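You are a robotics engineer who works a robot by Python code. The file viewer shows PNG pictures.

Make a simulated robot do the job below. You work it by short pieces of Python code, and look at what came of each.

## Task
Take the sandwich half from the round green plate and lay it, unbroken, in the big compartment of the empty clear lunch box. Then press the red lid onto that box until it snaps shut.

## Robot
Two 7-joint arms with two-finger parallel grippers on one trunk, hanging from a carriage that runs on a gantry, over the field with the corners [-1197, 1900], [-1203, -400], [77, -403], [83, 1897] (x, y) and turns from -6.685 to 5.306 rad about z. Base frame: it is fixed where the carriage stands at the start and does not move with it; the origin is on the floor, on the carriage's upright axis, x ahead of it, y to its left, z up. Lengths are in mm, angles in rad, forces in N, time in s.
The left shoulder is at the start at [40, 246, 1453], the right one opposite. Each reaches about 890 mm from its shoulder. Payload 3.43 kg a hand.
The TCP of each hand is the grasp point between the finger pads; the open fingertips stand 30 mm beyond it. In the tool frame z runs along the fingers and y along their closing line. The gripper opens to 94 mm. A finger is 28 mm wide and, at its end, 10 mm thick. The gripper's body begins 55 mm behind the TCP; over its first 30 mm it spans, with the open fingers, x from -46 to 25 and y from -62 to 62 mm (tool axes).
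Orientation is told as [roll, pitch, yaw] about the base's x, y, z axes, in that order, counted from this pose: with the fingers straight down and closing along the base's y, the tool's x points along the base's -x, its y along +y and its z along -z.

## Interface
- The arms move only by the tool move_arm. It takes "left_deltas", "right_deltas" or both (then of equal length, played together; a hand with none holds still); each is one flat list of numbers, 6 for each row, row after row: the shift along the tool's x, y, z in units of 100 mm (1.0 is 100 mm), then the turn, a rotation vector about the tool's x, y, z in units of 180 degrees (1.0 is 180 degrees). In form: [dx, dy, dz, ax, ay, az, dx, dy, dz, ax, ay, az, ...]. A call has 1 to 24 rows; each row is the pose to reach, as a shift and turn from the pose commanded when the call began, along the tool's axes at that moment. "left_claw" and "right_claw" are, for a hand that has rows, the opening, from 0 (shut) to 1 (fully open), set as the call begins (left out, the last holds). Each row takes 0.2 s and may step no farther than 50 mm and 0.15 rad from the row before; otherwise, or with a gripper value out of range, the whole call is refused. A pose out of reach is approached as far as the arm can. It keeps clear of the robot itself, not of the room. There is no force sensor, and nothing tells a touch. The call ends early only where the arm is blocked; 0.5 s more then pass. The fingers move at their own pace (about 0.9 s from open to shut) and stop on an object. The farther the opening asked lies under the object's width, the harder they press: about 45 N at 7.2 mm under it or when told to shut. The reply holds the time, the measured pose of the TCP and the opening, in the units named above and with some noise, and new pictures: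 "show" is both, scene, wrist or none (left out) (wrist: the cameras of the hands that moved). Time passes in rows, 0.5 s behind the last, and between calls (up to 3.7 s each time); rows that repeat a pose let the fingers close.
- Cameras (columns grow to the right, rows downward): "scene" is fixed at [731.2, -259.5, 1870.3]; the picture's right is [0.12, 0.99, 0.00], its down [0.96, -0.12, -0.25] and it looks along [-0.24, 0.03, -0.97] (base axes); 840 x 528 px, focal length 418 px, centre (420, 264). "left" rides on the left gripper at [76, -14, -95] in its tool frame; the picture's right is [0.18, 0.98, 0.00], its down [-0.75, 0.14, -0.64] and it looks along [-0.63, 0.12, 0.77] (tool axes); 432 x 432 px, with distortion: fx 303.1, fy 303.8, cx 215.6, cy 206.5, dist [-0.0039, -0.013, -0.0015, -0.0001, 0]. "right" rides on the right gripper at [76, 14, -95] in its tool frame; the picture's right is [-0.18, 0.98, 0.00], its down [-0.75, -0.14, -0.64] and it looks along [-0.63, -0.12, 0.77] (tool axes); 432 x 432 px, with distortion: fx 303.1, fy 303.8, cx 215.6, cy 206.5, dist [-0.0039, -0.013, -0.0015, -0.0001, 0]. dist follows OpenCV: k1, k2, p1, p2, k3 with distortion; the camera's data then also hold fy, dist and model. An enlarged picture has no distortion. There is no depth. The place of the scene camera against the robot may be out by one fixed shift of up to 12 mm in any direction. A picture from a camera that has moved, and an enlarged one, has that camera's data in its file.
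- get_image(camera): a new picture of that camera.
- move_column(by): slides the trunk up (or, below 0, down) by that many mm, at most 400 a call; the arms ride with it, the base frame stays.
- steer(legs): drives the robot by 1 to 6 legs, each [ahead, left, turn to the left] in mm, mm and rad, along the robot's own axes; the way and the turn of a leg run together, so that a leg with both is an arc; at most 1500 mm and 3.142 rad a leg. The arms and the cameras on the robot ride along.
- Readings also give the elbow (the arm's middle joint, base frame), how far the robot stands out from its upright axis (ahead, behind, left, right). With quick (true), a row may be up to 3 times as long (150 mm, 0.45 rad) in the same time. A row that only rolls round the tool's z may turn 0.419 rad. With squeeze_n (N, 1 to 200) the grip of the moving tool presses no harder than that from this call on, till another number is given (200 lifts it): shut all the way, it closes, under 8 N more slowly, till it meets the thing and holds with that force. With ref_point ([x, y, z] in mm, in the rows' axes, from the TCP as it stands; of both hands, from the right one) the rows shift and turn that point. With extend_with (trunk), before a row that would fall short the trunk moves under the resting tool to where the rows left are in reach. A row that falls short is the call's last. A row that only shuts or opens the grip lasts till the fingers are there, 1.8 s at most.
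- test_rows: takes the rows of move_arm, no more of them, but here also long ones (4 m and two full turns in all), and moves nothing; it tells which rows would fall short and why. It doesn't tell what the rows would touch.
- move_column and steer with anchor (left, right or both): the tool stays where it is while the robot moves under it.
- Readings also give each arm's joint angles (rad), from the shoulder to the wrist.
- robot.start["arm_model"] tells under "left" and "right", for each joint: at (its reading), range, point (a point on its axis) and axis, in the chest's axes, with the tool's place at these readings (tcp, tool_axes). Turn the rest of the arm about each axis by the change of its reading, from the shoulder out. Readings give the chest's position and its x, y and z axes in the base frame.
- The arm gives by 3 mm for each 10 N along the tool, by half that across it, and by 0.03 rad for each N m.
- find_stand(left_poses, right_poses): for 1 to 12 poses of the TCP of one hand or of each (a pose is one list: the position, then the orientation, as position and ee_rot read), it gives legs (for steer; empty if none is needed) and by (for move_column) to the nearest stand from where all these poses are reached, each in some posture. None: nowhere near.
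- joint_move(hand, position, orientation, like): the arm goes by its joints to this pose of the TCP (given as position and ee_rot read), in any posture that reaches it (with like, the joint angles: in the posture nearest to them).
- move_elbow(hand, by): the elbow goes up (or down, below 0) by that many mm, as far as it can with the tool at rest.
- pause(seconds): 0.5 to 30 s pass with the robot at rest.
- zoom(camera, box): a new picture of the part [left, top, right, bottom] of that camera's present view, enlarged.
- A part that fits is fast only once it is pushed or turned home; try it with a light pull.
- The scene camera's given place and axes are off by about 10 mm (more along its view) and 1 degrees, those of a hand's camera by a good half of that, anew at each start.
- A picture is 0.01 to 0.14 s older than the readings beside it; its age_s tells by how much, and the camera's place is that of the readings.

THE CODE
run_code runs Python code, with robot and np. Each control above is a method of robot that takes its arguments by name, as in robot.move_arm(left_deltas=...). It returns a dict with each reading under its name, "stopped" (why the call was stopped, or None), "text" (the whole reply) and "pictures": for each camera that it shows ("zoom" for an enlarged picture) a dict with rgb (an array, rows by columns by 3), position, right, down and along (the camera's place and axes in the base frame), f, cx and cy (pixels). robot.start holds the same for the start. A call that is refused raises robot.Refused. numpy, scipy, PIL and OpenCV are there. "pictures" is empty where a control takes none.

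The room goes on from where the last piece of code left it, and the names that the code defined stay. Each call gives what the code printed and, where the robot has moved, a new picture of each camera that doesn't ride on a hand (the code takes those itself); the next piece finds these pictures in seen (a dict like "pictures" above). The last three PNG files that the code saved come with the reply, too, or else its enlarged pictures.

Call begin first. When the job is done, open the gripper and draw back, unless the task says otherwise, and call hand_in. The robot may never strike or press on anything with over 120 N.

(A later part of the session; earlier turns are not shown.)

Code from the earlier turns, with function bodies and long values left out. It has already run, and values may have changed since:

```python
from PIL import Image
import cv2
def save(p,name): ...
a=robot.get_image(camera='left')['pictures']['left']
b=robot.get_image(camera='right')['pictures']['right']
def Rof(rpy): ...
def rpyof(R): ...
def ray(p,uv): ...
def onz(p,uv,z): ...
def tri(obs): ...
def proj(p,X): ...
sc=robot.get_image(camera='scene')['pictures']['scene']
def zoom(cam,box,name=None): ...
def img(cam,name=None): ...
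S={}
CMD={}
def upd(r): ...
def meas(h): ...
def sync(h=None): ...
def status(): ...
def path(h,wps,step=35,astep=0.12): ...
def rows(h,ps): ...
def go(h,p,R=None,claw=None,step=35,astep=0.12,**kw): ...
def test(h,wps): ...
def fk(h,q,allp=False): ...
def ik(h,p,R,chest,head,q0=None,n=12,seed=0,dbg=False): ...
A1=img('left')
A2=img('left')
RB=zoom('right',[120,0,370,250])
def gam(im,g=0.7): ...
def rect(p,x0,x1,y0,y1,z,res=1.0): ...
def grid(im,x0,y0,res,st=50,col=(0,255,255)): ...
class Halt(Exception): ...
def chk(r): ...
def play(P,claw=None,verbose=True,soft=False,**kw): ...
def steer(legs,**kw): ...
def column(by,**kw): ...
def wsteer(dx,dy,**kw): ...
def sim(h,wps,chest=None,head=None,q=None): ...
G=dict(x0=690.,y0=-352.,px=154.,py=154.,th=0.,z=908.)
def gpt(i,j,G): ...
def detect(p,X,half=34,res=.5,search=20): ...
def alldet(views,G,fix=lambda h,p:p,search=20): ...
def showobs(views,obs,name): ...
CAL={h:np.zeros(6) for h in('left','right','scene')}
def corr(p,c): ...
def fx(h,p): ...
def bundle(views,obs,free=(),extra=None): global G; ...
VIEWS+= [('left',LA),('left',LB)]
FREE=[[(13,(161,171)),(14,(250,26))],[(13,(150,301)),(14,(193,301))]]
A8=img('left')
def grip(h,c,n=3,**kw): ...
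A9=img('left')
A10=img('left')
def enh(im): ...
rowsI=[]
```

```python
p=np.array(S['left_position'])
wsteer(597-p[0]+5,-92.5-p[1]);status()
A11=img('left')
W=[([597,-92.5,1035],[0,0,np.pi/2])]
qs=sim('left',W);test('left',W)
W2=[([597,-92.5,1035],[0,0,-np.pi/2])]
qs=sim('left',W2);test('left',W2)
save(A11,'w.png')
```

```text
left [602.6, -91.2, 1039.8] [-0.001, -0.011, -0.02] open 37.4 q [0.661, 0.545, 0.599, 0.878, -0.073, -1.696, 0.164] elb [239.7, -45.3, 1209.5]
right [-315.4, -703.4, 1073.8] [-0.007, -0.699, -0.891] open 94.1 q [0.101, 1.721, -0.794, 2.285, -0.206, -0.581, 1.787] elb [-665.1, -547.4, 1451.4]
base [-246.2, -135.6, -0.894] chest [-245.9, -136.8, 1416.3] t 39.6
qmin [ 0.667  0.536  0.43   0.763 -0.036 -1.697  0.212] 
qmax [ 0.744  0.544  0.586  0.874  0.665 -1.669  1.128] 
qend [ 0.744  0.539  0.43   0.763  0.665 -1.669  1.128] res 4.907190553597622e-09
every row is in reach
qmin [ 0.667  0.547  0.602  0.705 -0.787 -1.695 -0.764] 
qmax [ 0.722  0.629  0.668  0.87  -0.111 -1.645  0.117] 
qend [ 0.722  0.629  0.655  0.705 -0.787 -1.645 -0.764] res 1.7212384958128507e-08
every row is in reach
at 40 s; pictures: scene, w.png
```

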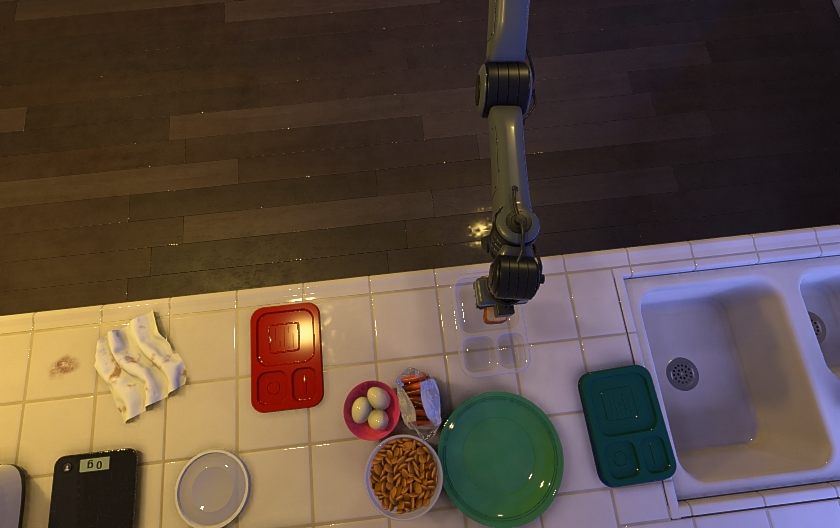

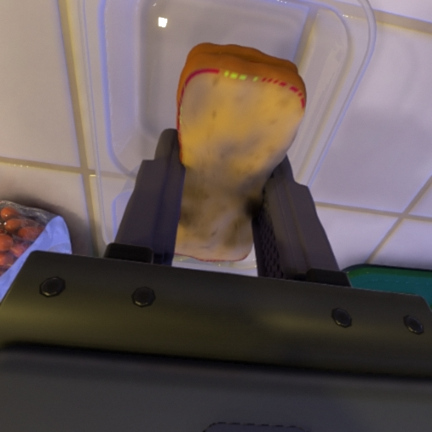

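```python
go('left',[597,-92.5,1035],[0,0,-np.pi/2],astep=0.09)
A12=img('left')
Image.fromarray(np.hstack([grid(enh(rect(fx('left',p),500,790,-190,10,z,0.6)),500,-190,.6,20,(255,0,0)) for p,z in ((A11,958),(A12,958),(A11,912),(A12,912))])).save('z2.png')
save(A12,'w.png')
z=zoom('scene',[430,255,560,385],'z1.png')
```

```text
left at [ 596.8  -91.2 1033.9] rpy [0.003, -0.002, -1.57] err [-0.2  1.3 -1.1] rot [-0.002 -0.003  0.001] open 37.4
at 44 s; pictures: scene, z2.png, w.png, z1.png
```

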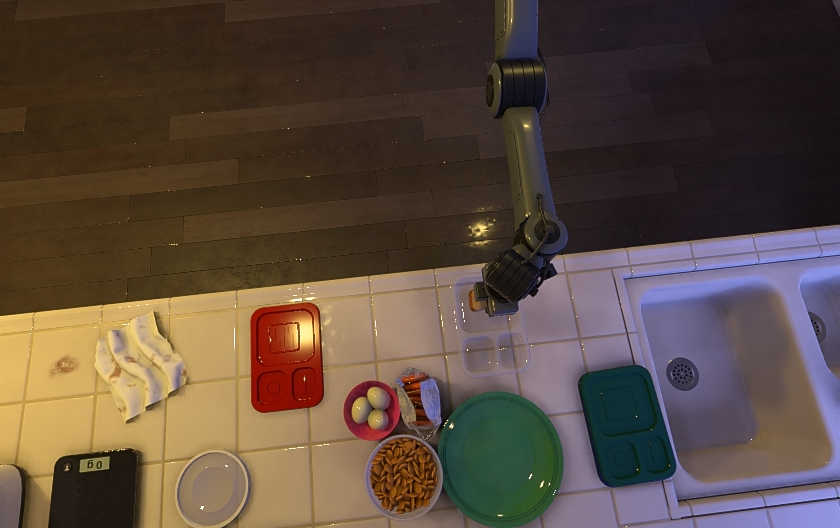

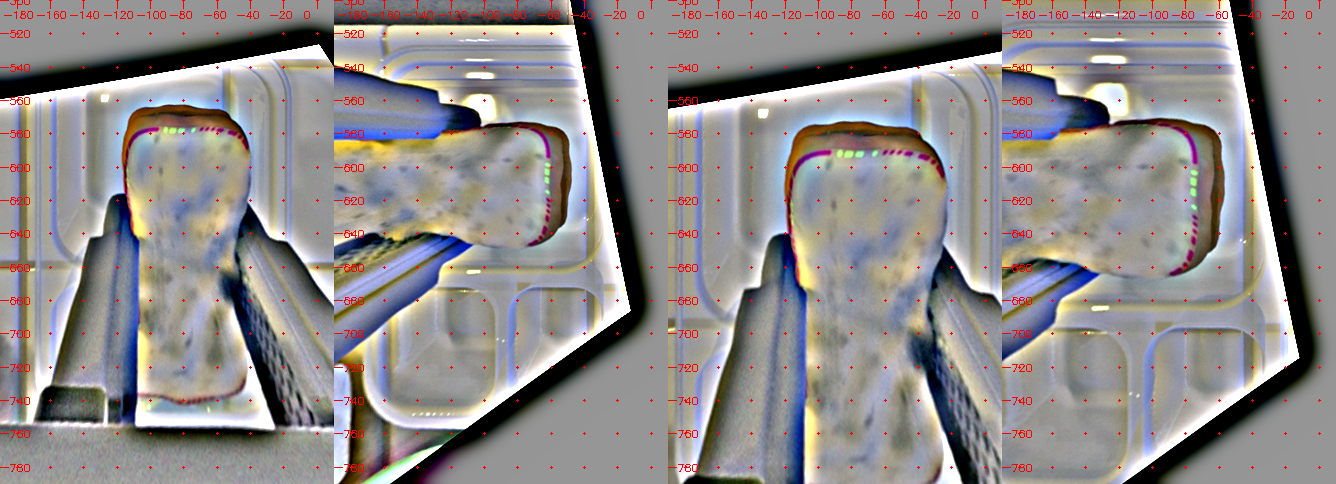

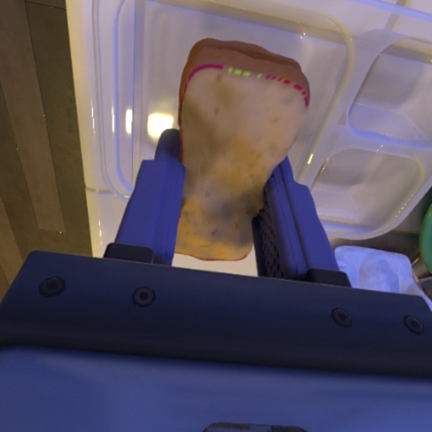

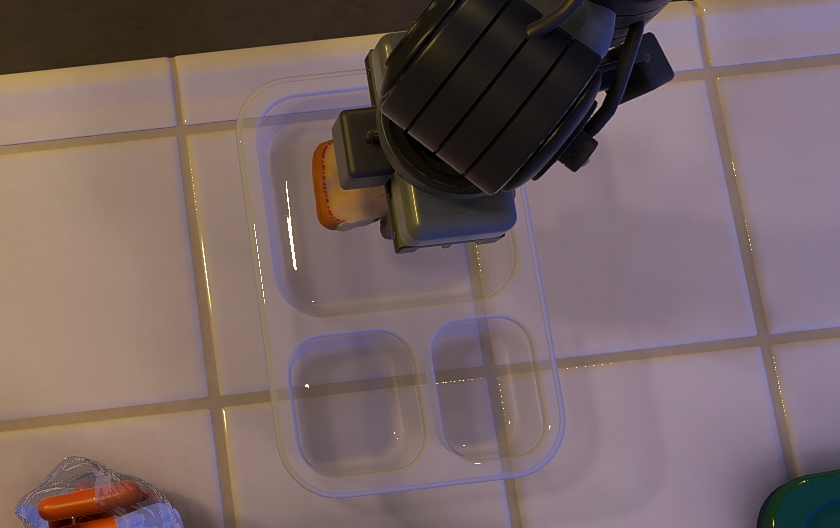

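```python
column(-45)
go('left',[599,-92.5,975],[0,0,-np.pi/2],step=8)
A13=img('left')
go('left',[599,-92.5,950],[0,0,-np.pi/2],step=6)
A14=img('left')
Image.fromarray(np.hstack([A13['rgb'],A14['rgb']])).save('w.png')
z=zoom('scene',[430,255,560,385],'z1.png')
```

```text
left at [598.7 -93.  974.8] rpy [0.0, -0.002, -1.577] err [-0.3 -0.5 -0.2] rot [-0.002  0.    -0.006] open 37.4
left at [598.9 -92.3 948.8] rpy [0.0, -0.001, -1.577] err [-0.1  0.2 -1.2] rot [-0.001  0.    -0.006] open 37.4
at 48 s; pictures: scene, w.png, z1.png
```

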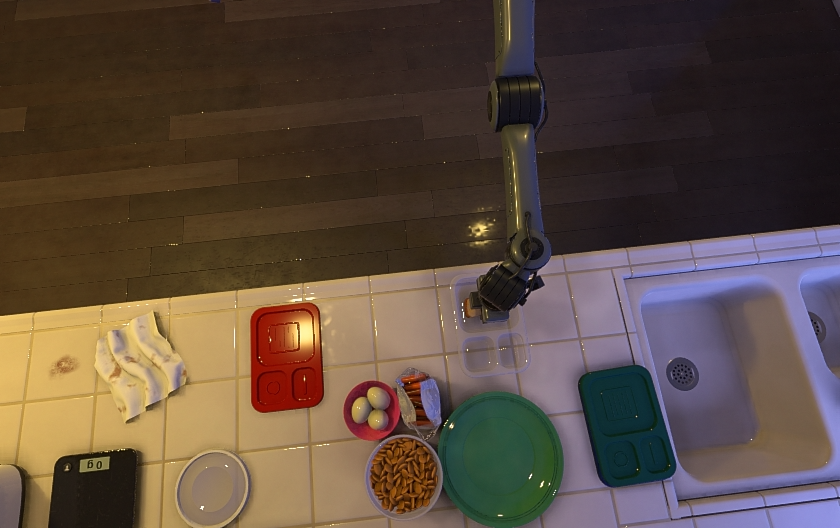

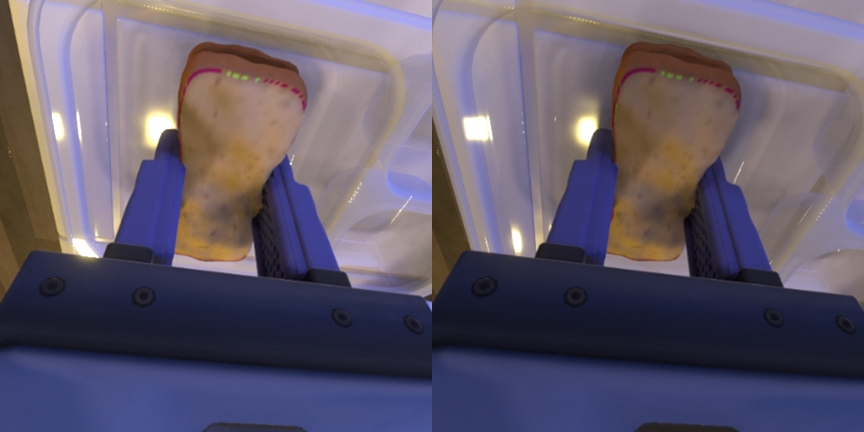

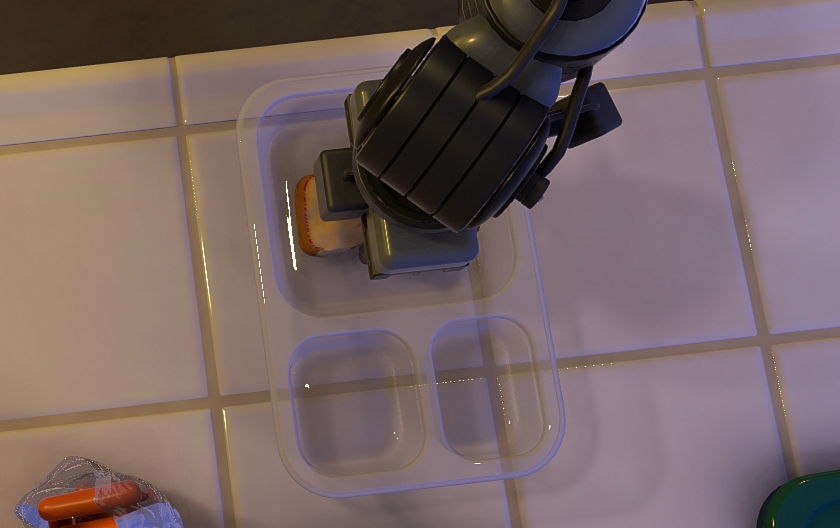

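```python
go('left',[599,-92.5,948],None,step=6)
grip('left',0.66,n=4)
A15=img('left')
go('left',[599,-92.5,1000],None,step=12)
column(70)
A16=img('left')
Image.fromarray(np.hstack([A15['rgb'],A16['rgb']])).save('w.png')
z=zoom('scene',[430,255,560,385],'z1.png');status()
```

```text
left at [599.2 -93.2 947.7] rpy [0.002, -0.003, -1.577] err [ 0.2 -0.7 -0.3] rot [-0.003 -0.002 -0.006] open 37.4
left at [599.2 -93.2 947.7] rpy [0.002, -0.003, -1.577] err [ 0.2 -0.7 -0.3] rot [-0.003 -0.002 -0.006] open 62.3
left at [599.8 -92.9 999.5] rpy [0.002, -0.003, -1.577] err [ 0.8 -0.4 -0.5] rot [-0.003 -0.002 -0.006] open 62.3
left [598.6, -93.1, 1068.7] [0.002, -0.003, -1.577] open 62.3 q [0.74, 0.634, 0.667, 0.709, -0.808, -1.67, -0.757] elb [259.7, -28.4, 1261.8]
right [-316.7, -703.1, 1097.9] [-0.007, -0.699, -0.891] open 94.1 q [0.105, 1.728, -0.796, 2.288, -0.209, -0.579, 1.794] elb [-670.2, -545.6, 1469.0]
base [-246.7, -135.6, -0.894] chest [-245.4, -136.0, 1438.7] t 52.3
at 52 s; pictures: scene, w.png, z1.png
```

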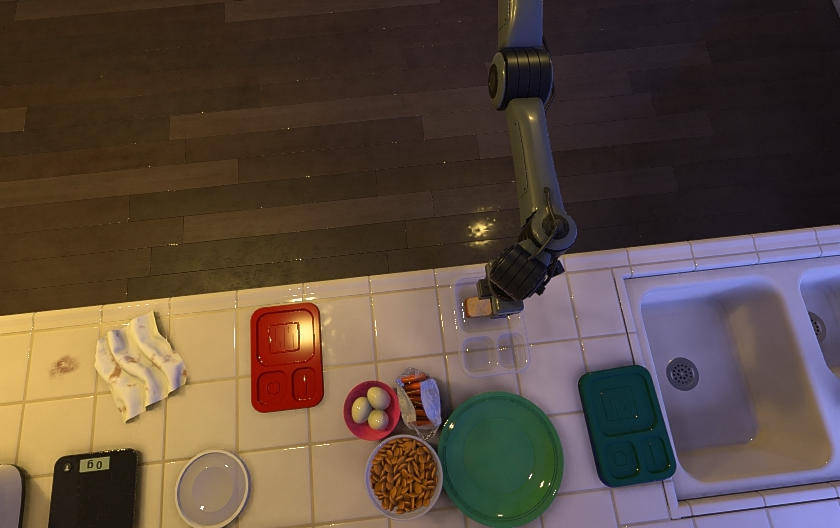

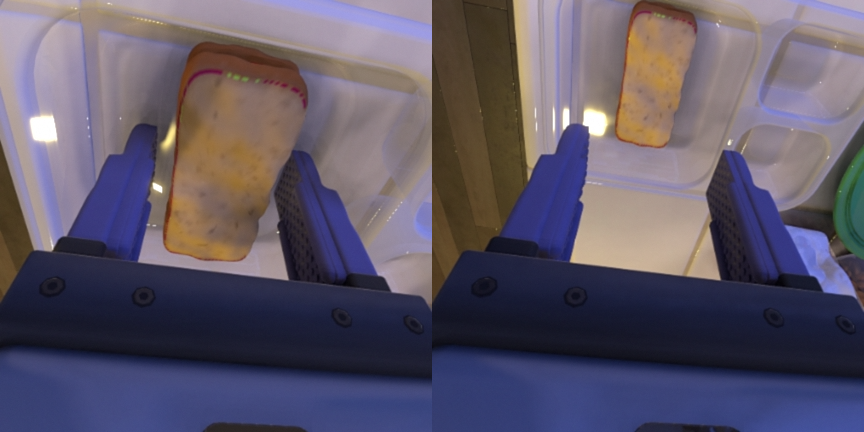

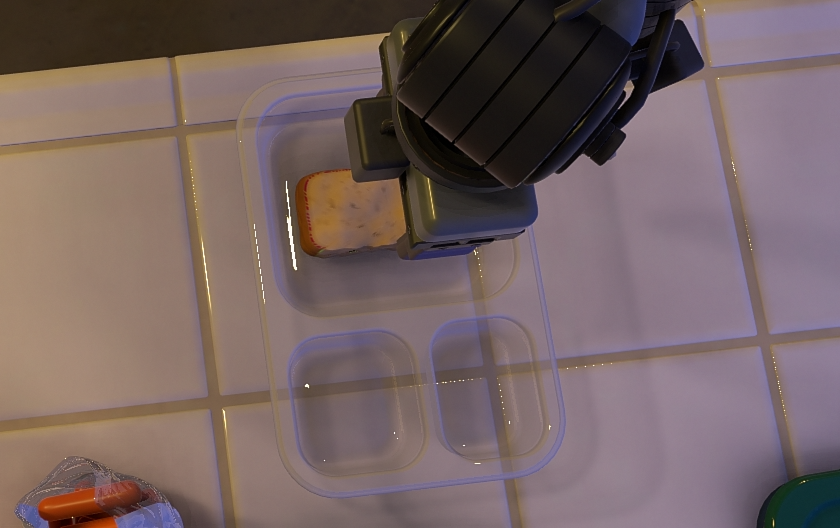

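```python
for head,bx,by,cz in [(0.2,60,-120,1400),(0.2,60,-120,1300)]:
    print(head,bx,by,cz)
    for p in ([685,-587,945],[685,-587,1060],[685,-127,1060],[685,-127,990]):
        print(' ',p)
        for q0 in ([1.457,0.564,-1.986,0.772,-1.158,0.263,0.284],[0.696,0.188,0.371,0.969,-0.736,-1.718,-1.242],[0.3,1.7,-0.8,1.5,-0.8,0.3,0.5]):
          for s in ik('right',p,Rof([0,0,np.pi/2]),np.array([bx,by,cz]),head,q0=np.array(q0),n=1): print('      ',s)
```

```text
0.2 60 -120 1400
  [685, -587, 945]
       (0.36, array([ 1.297,  0.856, -1.85 ,  0.694, -1.11 ,  0.244,  0.121]), array([ 423.633, -538.508, 1325.449]))
       (0.44, array([ 0.588,  0.445,  0.573,  0.85 , -0.837, -1.571, -1.244]), array([ 363.881, -473.958, 1166.22 ]))
       (0.36, array([ 1.297,  0.856, -1.85 ,  0.694, -1.11 ,  0.244,  0.121]), array([ 423.634, -538.508, 1325.45 ]))
  [685, -587, 1060]
       (0.22, array([ 1.659,  0.99 , -2.058,  0.983, -1.247,  0.266,  0.225]), array([ 406.711, -574.403, 1403.936]))
       (0.08, array([ 0.607,  0.337,  0.603,  1.237, -0.289, -1.928, -1.773]), array([ 369.849, -439.782, 1156.857]))
       (0.22, array([ 1.659,  0.99 , -2.058,  0.983, -1.248,  0.266,  0.225]), array([ 406.71 , -574.403, 1403.934]))
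  [685, -127, 1060]
       (0.31, array([ 1.678,  0.175, -2.115,  1.046, -1.156,  0.348,  1.116]), array([ 485.912, -318.097, 1420.107]))
       (0.07, array([ 0.673, -0.081, -0.282,  1.25 ,  0.321, -1.936, -1.401]), array([ 369.81 , -271.628, 1155.199]))
       (0.31, array([ 1.678,  0.175, -2.115,  1.046, -1.156,  0.348,  1.116]), array([ 485.912, -318.098, 1420.104]))
  [685, -127, 990]
       (0.31, array([ 1.495,  0.138, -2.029,  0.874, -1.154,  0.233,  1.003]), array([ 482.534, -304.925, 1360.336]))
       (0.25, array([ 0.615, -0.109, -0.219,  1.135,  0.206, -1.762, -1.332]), array([ 353.979, -267.153, 1143.202]))
       (0.31, array([ 1.495,  0.138, -2.029,  0.874, -1.154,  0.233,  1.003]), array([ 482.533, -304.925, 1360.336]))
0.2 60 -120 1300
  [685, -587, 945]
       (0.24, array([ 1.609,  0.982, -2.025,  0.96 , -1.23 ,  0.255,  0.217]), array([ 408.522, -572.228, 1294.341]))
       (0.11, array([ 0.599,  0.333,  0.62 ,  1.21 , -0.343, -1.895, -1.73 ]), array([ 367.658, -439.424, 1054.751]))
       (0.24, array([ 1.609,  0.982, -2.025,  0.96 , -1.23 ,  0.255,  0.217]), array([ 408.522, -572.228, 1294.34 ]))
  [685, -587, 1060]
       (0.11, array([ 1.988,  0.975, -2.29 ,  1.06 , -1.36 ,  0.379,  0.241]), array([ 397.08 , -575.623, 1366.054]))
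       (0.11, array([ 1.988,  0.975, -2.29 ,  1.06 , -1.36 ,  0.379,  0.241]), array([ 397.08 , -575.623, 1366.053]))
  [685, -127, 1060]
       (0.3, array([ 1.918,  0.173, -2.213,  1.161, -1.163,  0.539,  1.189]), array([ 472.584, -321.819, 1397.362]))
       (0.3, array([ 1.918,  0.173, -2.213,  1.161, -1.163,  0.539,  1.189]), array([ 472.583, -321.818, 1397.366]))
  [685, -127, 990]
       (0.31, array([ 1.753,  0.18 , -2.146,  1.095, -1.157,  0.402,  1.148]), array([ 483.854, -320.755, 1344.395]))
       (0.31, array([ 1.753,  0.18 , -2.146,  1.095, -1.157,  0.402,  1.148]), array([ 483.854, -320.755, 1344.396]))
at 52 s; pictures: none, as the robot has not moved
```

```python
h=S['robot x, y, heading'][2]
steer([[0,0,0.2-h]])
x,y,h=S['robot x, y, heading']
wsteer(60-x,-120-y)
column(1400-S['chest position'][2]+20)
status()
B5=img('right');A17=img('left')
Image.fromarray(np.hstack([A17['rgb'],B5['rgb']])).save('w.png')
print(ik('right',[640,-500,1080],Rof([0,0,0.5]),np.array(S['chest position']),S['robot x, y, heading'][2],q0=np.array([1.659,0.99,-2.058,0.983,-1.247,0.266,1.2]),n=1))
```

```text
left [394.4, 653.3, 1049.1] [-0.004, 0.003, -0.473] open 62.3 q [0.74, 0.635, 0.656, 0.702, -0.798, -1.667, -0.763] elb [187.3, 380.1, 1248.3]
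right [527.8, -439.6, 1079.1] [-0.006, -0.697, 0.214] open 94.1 q [0.103, 1.721, -0.798, 2.285, -0.206, -0.583, 1.787] elb [232.8, -682.2, 1452.2]
base [54.1, -119.8, 0.205] chest [53.0, -121.3, 1420.9] t 58.5
[(0.22, array([ 1.709,  1.071, -2.03 ,  1.401, -1.248,  0.121,  1.611]), array([ 383.326, -594.008, 1432.876]))]
at 58 s; pictures: scene, w.png
```

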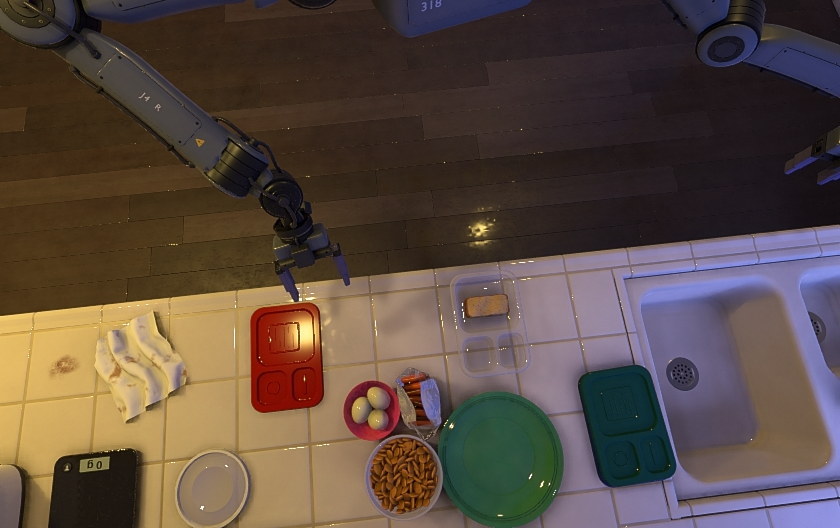

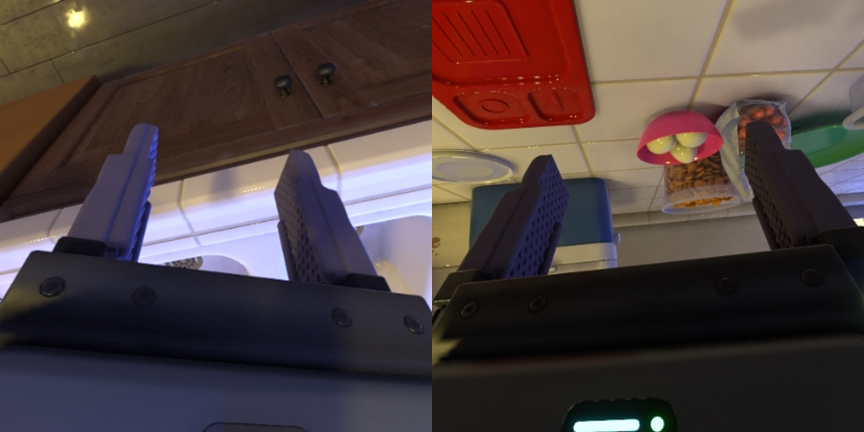

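```python
chk(robot.joint_move(hand='right',position=[640,-520,1080],orientation=[0,0,0.5],like=[1.709,1.071,-2.03,1.401,-1.248,0.121,1.611]));sync('right');status()
B6=img('right')
W=[([670,-590,1060],[0,0,np.pi/2])]
sim('right',W);go('right',*W[0]);B7=img('right');status()
Image.fromarray(np.hstack([B6['rgb'],B7['rgb']])).save('w.png')
```

```text
left [394.5, 653.5, 1049.4] [-0.004, 0.003, -0.473] open 62.3 q [0.745, 0.634, 0.663, 0.709, -0.805, -1.679, -0.759] elb [189.3, 378.9, 1244.8]
right [639.9, -519.8, 1080.0] [0.003, -0.001, 0.498] open 94.1 q [1.773, 1.086, -2.126, 1.381, -1.215, 0.164, 1.576] elb [378.7, -595.5, 1434.7]
base [54.0, -119.8, 0.205] chest [52.5, -120.9, 1417.6] t 63.0
qmin [ 1.776  0.975 -2.37   1.08  -1.209  0.177  0.364] 
qmax [ 1.788  1.076 -2.139  1.36  -1.057  0.387  1.489] 
qend [ 1.783  0.975 -2.37   1.08  -1.057  0.387  0.364] res 3.6442128812408927e-09
right at [ 672.5 -590.2 1061. ] rpy [0.003, 0.002, 1.577] err [ 2.5 -0.2  1. ] rot [-0.002  0.003  0.006] open 94.1
left [394.5, 653.4, 1049.3] [-0.004, 0.003, -0.473] open 62.3 q [0.744, 0.634, 0.66, 0.705, -0.799, -1.674, -0.761] elb [187.6, 381.6, 1242.7]
right [672.5, -590.2, 1061.0] [0.003, 0.002, 1.577] open 94.1 q [1.698, 0.998, -2.206, 1.037, -1.141, 0.318, 0.288] elb [400.5, -577.5, 1427.1]
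base [54.1, -119.8, 0.205] chest [52.1, -121.5, 1420.0] t 65.3
at 65 s; pictures: scene, w.png
```

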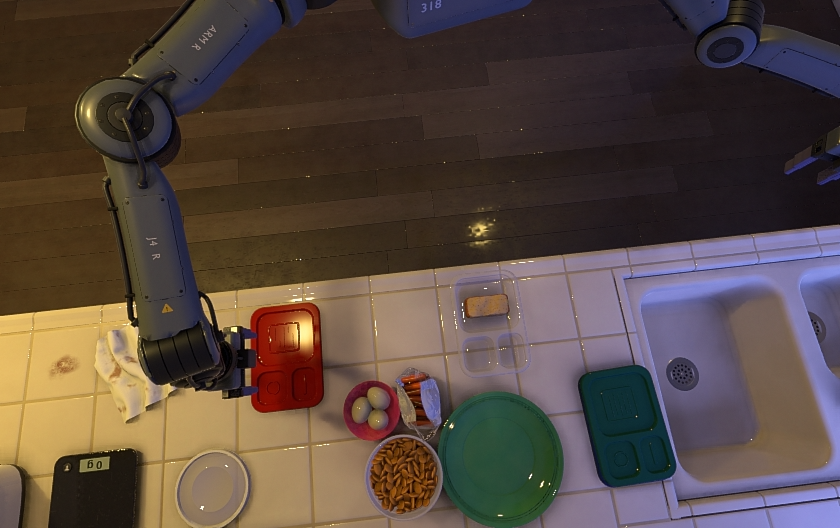

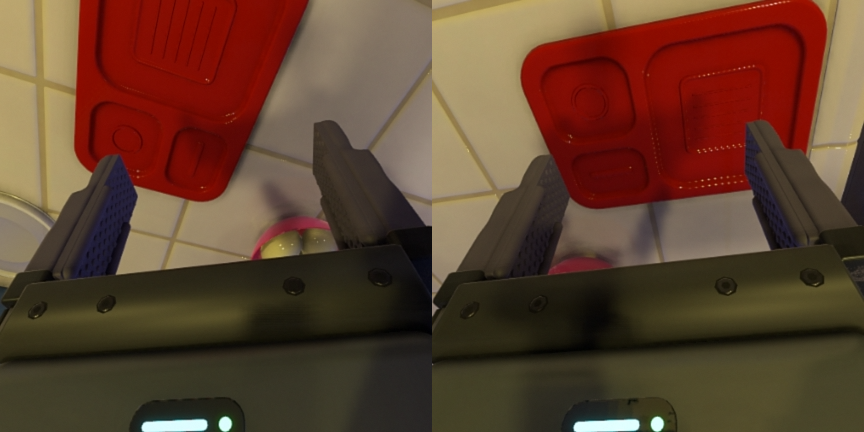

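```python
def hires(cam,k=3,rows_=2):
    s=432/k;T=[zoom(cam,[i*s,j*s,(i+1)*s,(j+1)*s]) for j in range(rows_) for i in range(k)]
    f=303.1*k;cx=216.1*k-.5;cy=207*k-.5;H=432*rows_;W=432*k
    acc=np.zeros((H,W,3));w=np.zeros((H,W,1));U,V=np.meshgrid(np.arange(W),np.arange(H))
    for t in T:
        u=((U-cx)/f*t['f']+t['cx']).astype(np.float32);v=((V-cy)/f*t.get('fy',t['f'])+t['cy']).astype(np.float32)
        m=((u>-2)&(u<433)&(v>-2)&(v<433))[...,None]
        acc+=m*cv2.remap(t['rgb'],u,v,cv2.INTER_LINEAR,borderMode=cv2.BORDER_REPLICATE);w+=m
    p={kk:np.mean([t[kk] for t in T],0) for kk in('position','right','down','along')}
    p.update(f=f,cx=cx,cy=cy,rgb=(acc/np.maximum(w,1)).astype(np.uint8),sd=np.std([t['position'] for t in T],0))
    return p
H1=hires('right');print(H1['sd']);Image.fromarray(gam(H1['rgb'])).save('z1.png')
W=[([660,-380,1090],[0,0,np.pi/2])]
go('right',*W[0]);B8=img('right')
W=[([650,-135,1100],[0,0,np.pi/2])]
sim('right',W);go('right',*W[0]);B9=img('right');H2=hires('right');Image.fromarray(gam(H2['rgb'],.85)).save('z2.png');status()
```

```text
[0. 0. 0.]
right at [ 659.3 -380.1 1089.5] rpy [0.0, 0.005, 1.573] err [-0.7 -0.1 -0.5] rot [-0.005 -0.     0.002] open 94.1
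qmin [ 1.658  0.305 -2.013  1.228 -1.298  0.143  0.83 ] 
qmax [ 1.717  0.807 -1.915  1.435 -1.251  0.184  1.139] 
qend [ 1.658  0.305 -1.915  1.228 -1.298  0.184  1.139] res 1.0991629341361548e-08
right at [ 648.7 -135.3 1097.7] rpy [0.002, 0.005, 1.573] err [-1.3 -0.3 -2.3] rot [-0.005  0.002  0.002] open 94.1
left [394.6, 653.2, 1049.2] [-0.004, 0.003, -0.473] open 62.3 q [0.74, 0.637, 0.653, 0.698, -0.794, -1.662, -0.764] elb [187.0, 380.4, 1247.0]
right [648.7, -135.3, 1097.7] [0.002, 0.005, 1.573] open 94.1 q [1.669, 0.293, -1.962, 1.225, -1.264, 0.208, 1.152] elb [482.0, -351.7, 1442.1]
base [54.1, -119.8, 0.205] chest [51.5, -121.6, 1422.8] t 69.1
at 69 s; pictures: scene, z1.png, z2.png
```

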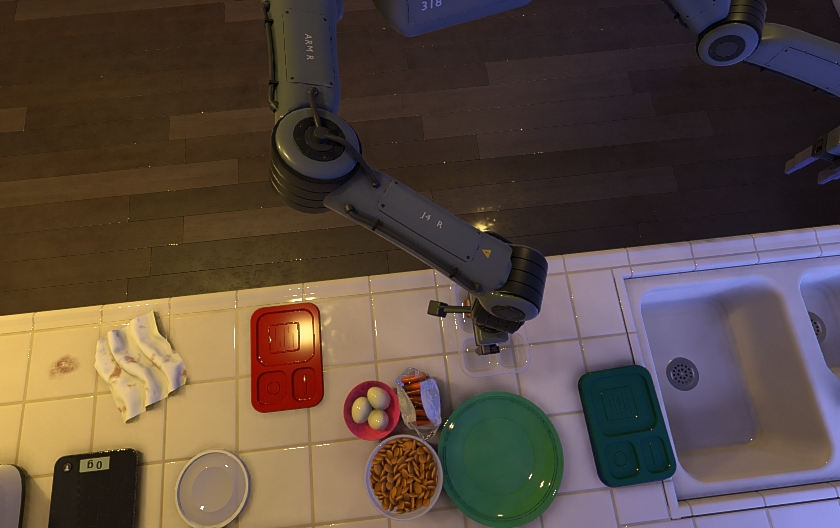

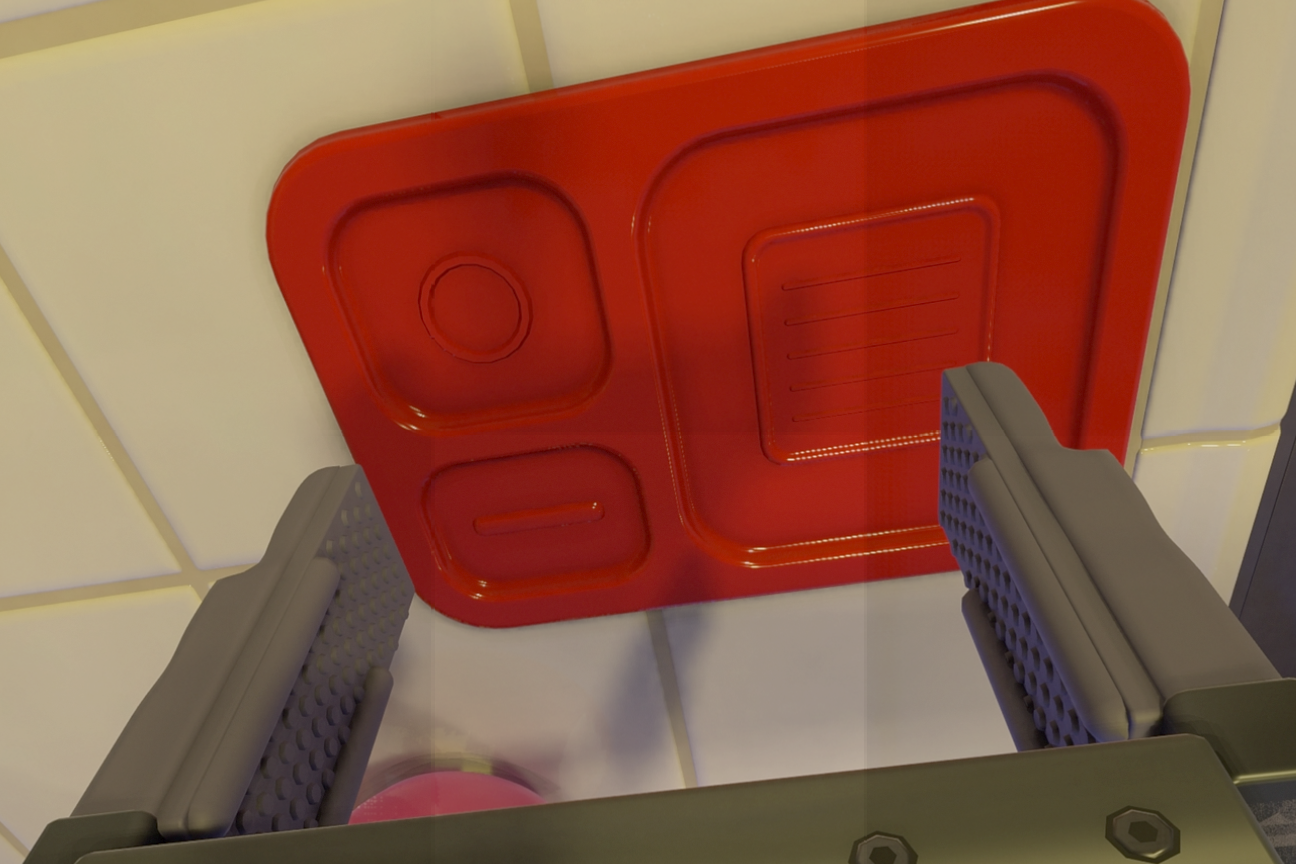

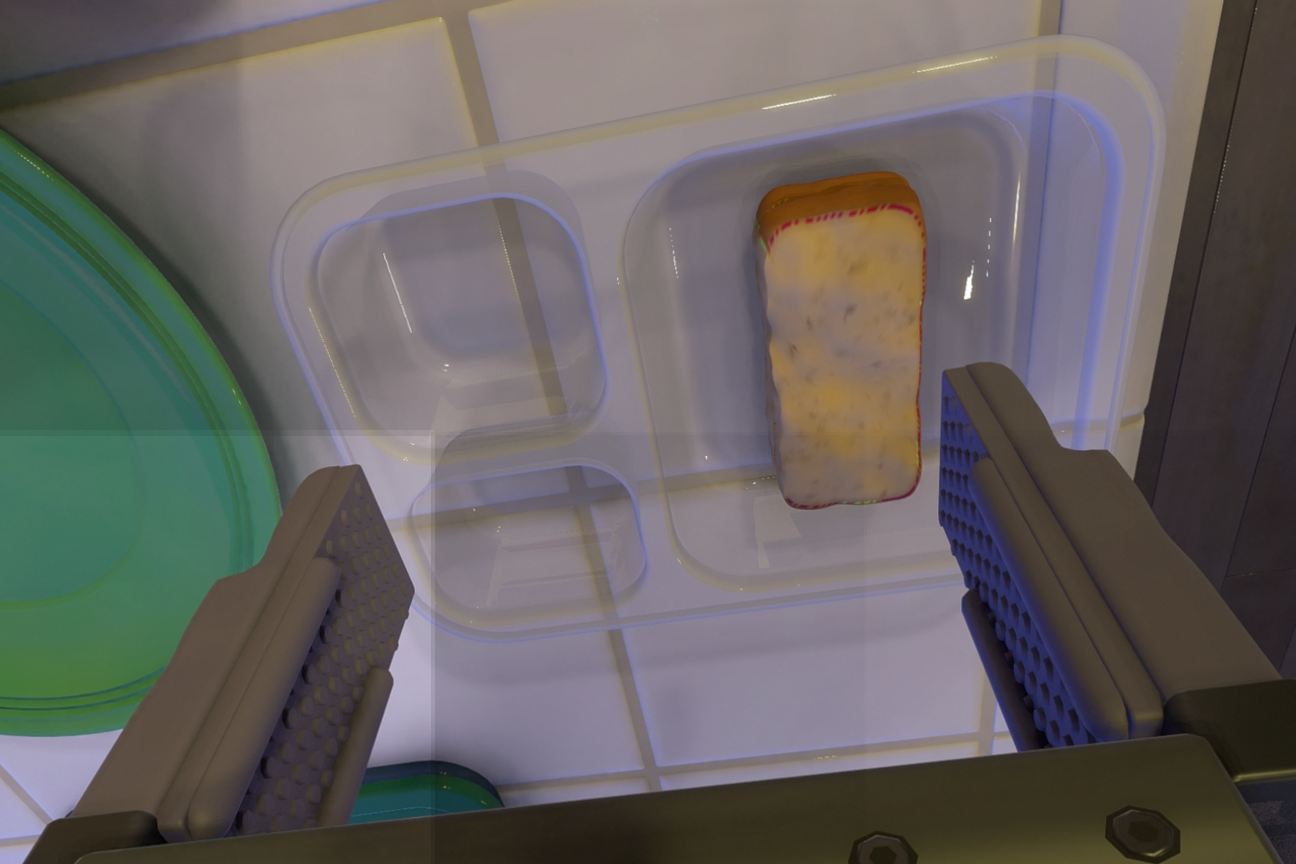

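```python
def toolcam(h):
    if h=='right': return dict(position=np.array([76,14,-95.]))
p2,R2=meas('right')
# nominal camera in tool frame from a picture + reading
def camtool(p,pos,R):
    q=dict(p);q['position']=R.T@(p['position']-pos)
    for k in('right','down','along'): q[k]=R.T@p[k]
    return q
HT=camtool(H2,p2,R2);print({k:v for k,v in HT.items() if k!='rgb'})
tipuv=[(358,465),(414,597),(943,372),(940,525)]
for nm,c in (('nom',HT),('cal',fx('right',HT))):
    print(nm,[onz(c,uv,30).round(1) for uv in tipuv])
go('right',[660,-110,1100],[0,0,0.8]);B10=img('right')
W=[([590,-100,1110],[0,-0.15,0])];sim('right',W)
go('right',*W[0]);B11=img('right');H3=hires('right');Image.fromarray(gam(H3['rgb'],.85)).save('z2.png')
```

```text
{'position': array([ 77.95 ,  13.362, -95.585]), 'right': array([-0.184,  0.983,  0.002]), 'down': array([-0.754, -0.14 , -0.642]), 'along': array([-0.631, -0.119,  0.767]), 'f': 909.3000000000001, 'cx': 647.8, 'cy': 620.5, 'sd': array([0., 0., 0.])}
nom [array([ 14.4, -45.2,  30. ]), array([-12.6, -45.8,  30. ]), array([13.4, 45.1, 30. ]), array([-14. ,  45.1,  30. ])]
cal [array([ 15.7, -46.3,  30. ]), array([-12.4, -46.6,  30. ]), array([15.6, 47.6, 30. ]), array([-12.8,  47.9,  30. ])]
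right at [ 659.1 -108.7 1100. ] rpy [0.0, 0.004, 0.799] err [-0.9  1.3  0. ] rot [-0.003  0.003 -0.001] open 94.1
qmin [ 1.622  0.225 -1.949  1.16  -1.351 -0.097  2.001] 
qmax [ 1.666  0.343 -1.785  1.556 -1.268  0.216  2.989] 
qend [ 1.622  0.343 -1.785  1.556 -1.351 -0.097  2.989] res 1.1233696885988293e-09
right at [ 591.1  -98.7 1108.7] rpy [0.0, -0.152, 0.001] err [ 1.1  1.3 -1.3] rot [ 0.    -0.002  0.001] open 94.1
at 73 s; pictures: scene, z2.png
```

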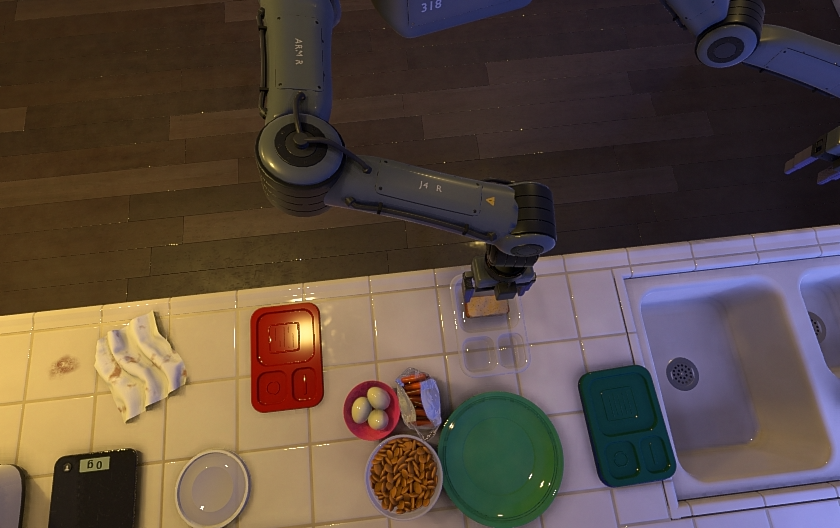

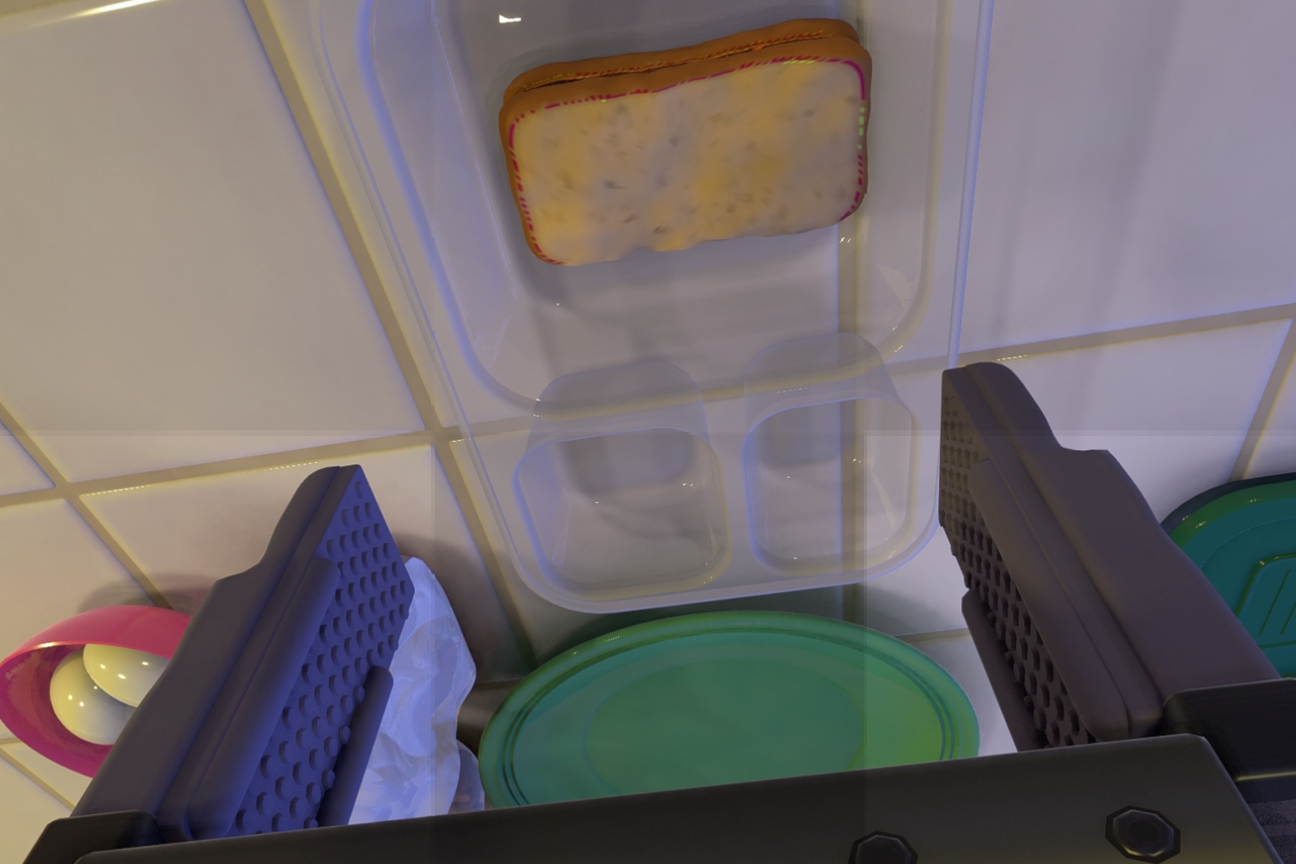

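```python
st=robot.start
CT={h:camtool(p,np.array(st[h+'_position']),Rof(st[h+'_ee_rot'])) for h,p in (('left',a),('right',b))}
print({k:v for k,v in CT['right'].items() if k!='rgb'})
HT=dict(H2);HT.update({k:CT['right'][k] for k in('position','right','down','along')})
def extra(cal):
    c=corr(HT,cal['right'])
    P=np.array([[14,-47,30],[-14,-47,30],[14,47,30],[-14,47,30.]])
    return ((proj(c,P)-np.array(tipuv))/4).ravel()
VIEWS=VIEWS[:15]+[('right',p) for p in (B5,B6,B7,B8,B9,B10,B11)]+[('left',p) for p in (A11,A16)]
OBS=alldet(VIEWS[:13],G,fx,6)+[(k+15,i,j,uv) for k,i,j,uv in alldet(VIEWS[15:],G,fx,6)]
print(len(OBS))
s,dv=bundle(VIEWS,OBS,FREE,extra);print(dv.round(1)[15:]);print(extra(CAL))
showobs(VIEWS[15:],[(k-15,i,j,uv) for k,i,j,uv in OBS if k>=15],'z1.png')
```

```text
{'position': array([ 76.012,  12.324, -94.7  ]), 'right': array([-0.183,  0.983,  0.001]), 'down': array([-0.753, -0.14 , -0.643]), 'along': array([-0.632, -0.118,  0.766]), 'f': 303.1, 'cx': 215.6, 'cy': 206.5, 'fy': 303.8, 'dist': array([-0.004, -0.013, -0.002, -0.   ,  0.   ]), 'model': 'radial', 'age_s': 0.115}
71
cost 45.929712331726975 n 321 rms 0.5857146265398218
left [ -3.008  -1.179  -4.508 -11.583   1.705  -4.645] sd [1.039 1.258 0.803 3.266 2.702 1.841]
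right [  1.452  -0.586  -7.528  -3.448  -4.222 -12.657] sd [0.447 0.445 0.635 1.551 1.639 1.396]
scene [ 1.024 -2.992 -7.943  6.73  -1.061 -7.127] sd [3.082 5.349 2.114 5.606 3.096 2.151]
{'x0': 694.178, 'y0': -353.672, 'px': 155.425, 'py': 155.799, 'th': -0.002, 'z': 910.218} [0.455 0.43  0.261 0.193 1.158 0.669]
free [[ 870.862 -115.447  942.25 ]
 [ 968.808 -113.926  935.129]]
[[-0.1 -0.2 -0.7  0.4 -0.8  0.2]
 [ 0.4  0.2 -0.1 -0.5  0.6 -0.5]
 [ 0.   0.   0.  -0.  -0.  -0. ]
 [-0.5  0.2 -0.  -0.2 -0.7 -0.2]
 [-0.1  0.4  0.  -0.6 -0.1 -0.1]
 [-0.6 -0.5 -0.   0.7 -0.9 -0.2]
 [-0.4  0.7  0.6 -1.3 -0.  -1.4]
 [-0.2 -0.5 -0.5  0.7 -0.1 -0.3]
 [-0.6 -0.5  0.   0.4 -0.7 -0.6]]
[ 0.309 -0.221  0.673 -0.374  0.63   0.099  0.094 -0.254]
at 73 s; pictures: z1.png
```

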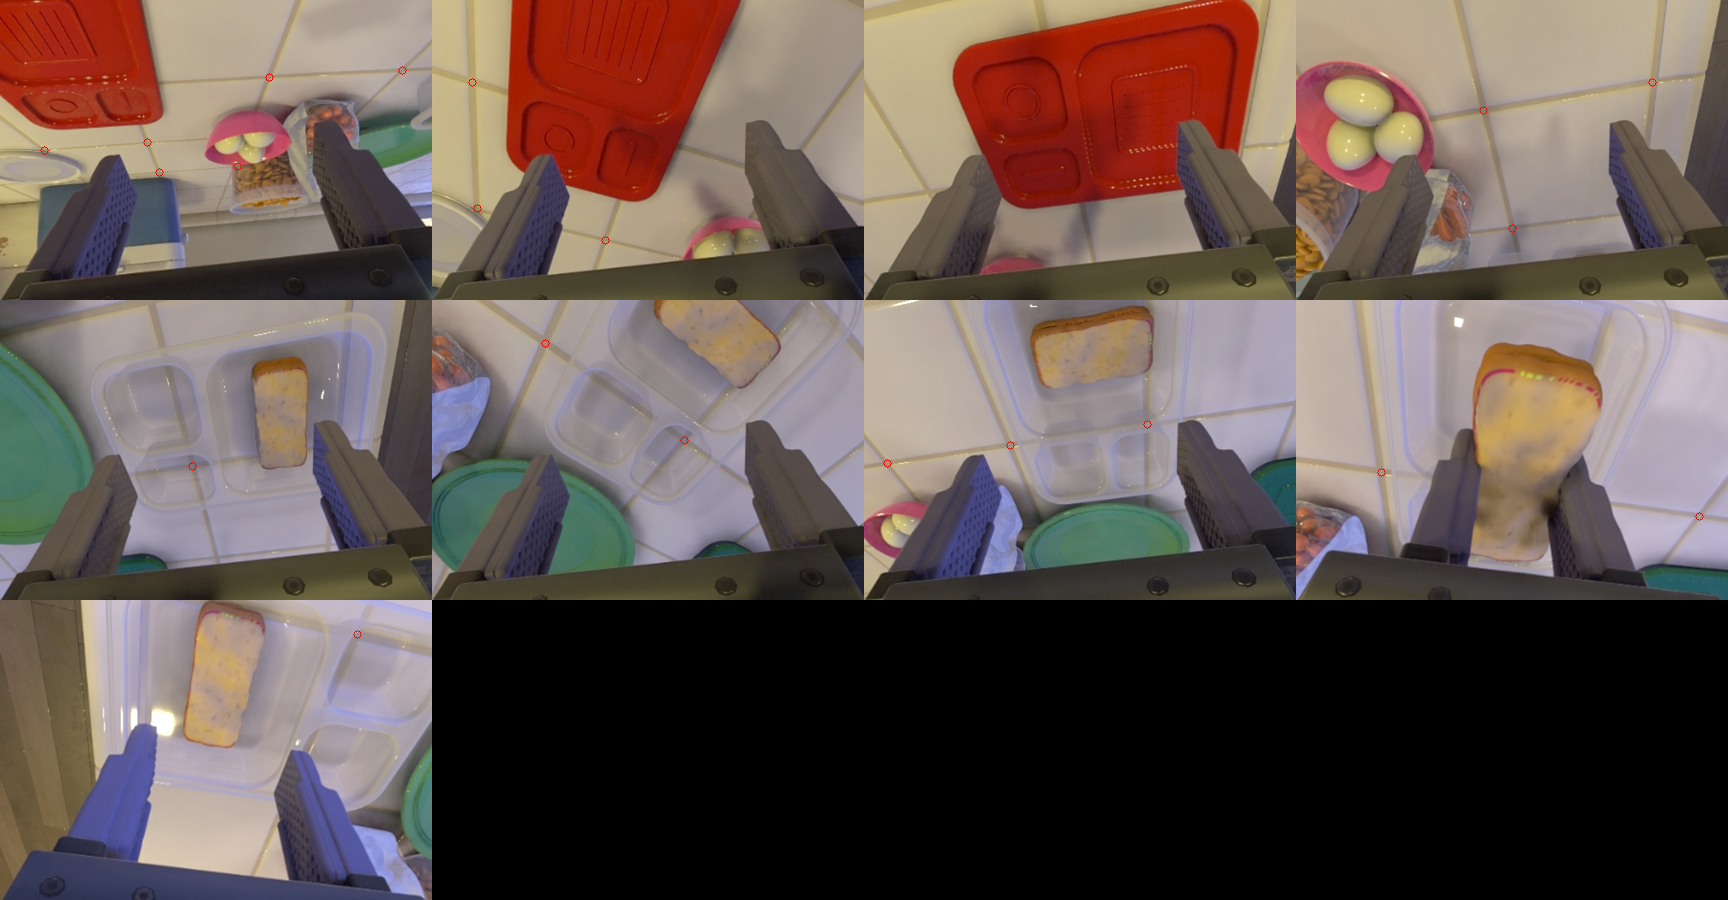

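```python
HT['position']=np.array([76,14,-95.])
OBS=[o for o in OBS if not(o[0]==15 and abs(o[3][0]-237)<4)]
s,dv=bundle(VIEWS,OBS,FREE,extra);print(extra(CAL))
def enh2(im,k=3,sg=25):
    g=im.astype(float);m=cv2.GaussianBlur(g,(0,0),sg);return np.clip(150+(g-m)*k*(120/(m.mean(2,keepdims=True)+20)),0,255).astype(np.uint8)
Image.fromarray(np.hstack([grid(enh2(rect(fx('right',p),510,770,-180,0,958,0.3)),510,-180,.3,10,(255,0,0)) for p in (H2,H3)])).save('z1.png')
Image.fromarray(np.hstack([grid(gam(rect(fx('right',p),530,790,-645,-465,920,0.3),.6),530,-645,.3,10) for p in (H1,RB)])).save('z2.png')
```

```text
cost 35.04280343462058 n 319 rms 0.4726209369374272
left [ -3.302  -0.948  -4.252 -11.465   1.599  -4.599] sd [1.039 1.26  0.804 3.265 2.7   1.842]
right [ -0.261  -0.584  -7.286  -3.414  -2.131 -11.759] sd [0.448 0.448 0.637 1.587 1.642 1.398]
scene [ 0.597 -2.765 -8.504  6.582 -1.08  -7.178] sd [3.084 5.351 2.116 5.603 3.096 2.15 ]
{'x0': 694.613, 'y0': -354.256, 'px': 155.604, 'py': 155.933, 'th': -0.002, 'z': 909.849} [0.455 0.43  0.261 0.193 1.156 0.673]
free [[ 871.256 -115.698  942.146]
 [ 969.314 -114.182  934.922]]
[-0.066 -0.084  0.31  -0.272  0.058  0.21  -0.442 -0.226]
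at 73 s; pictures: z1.png, z2.png
```

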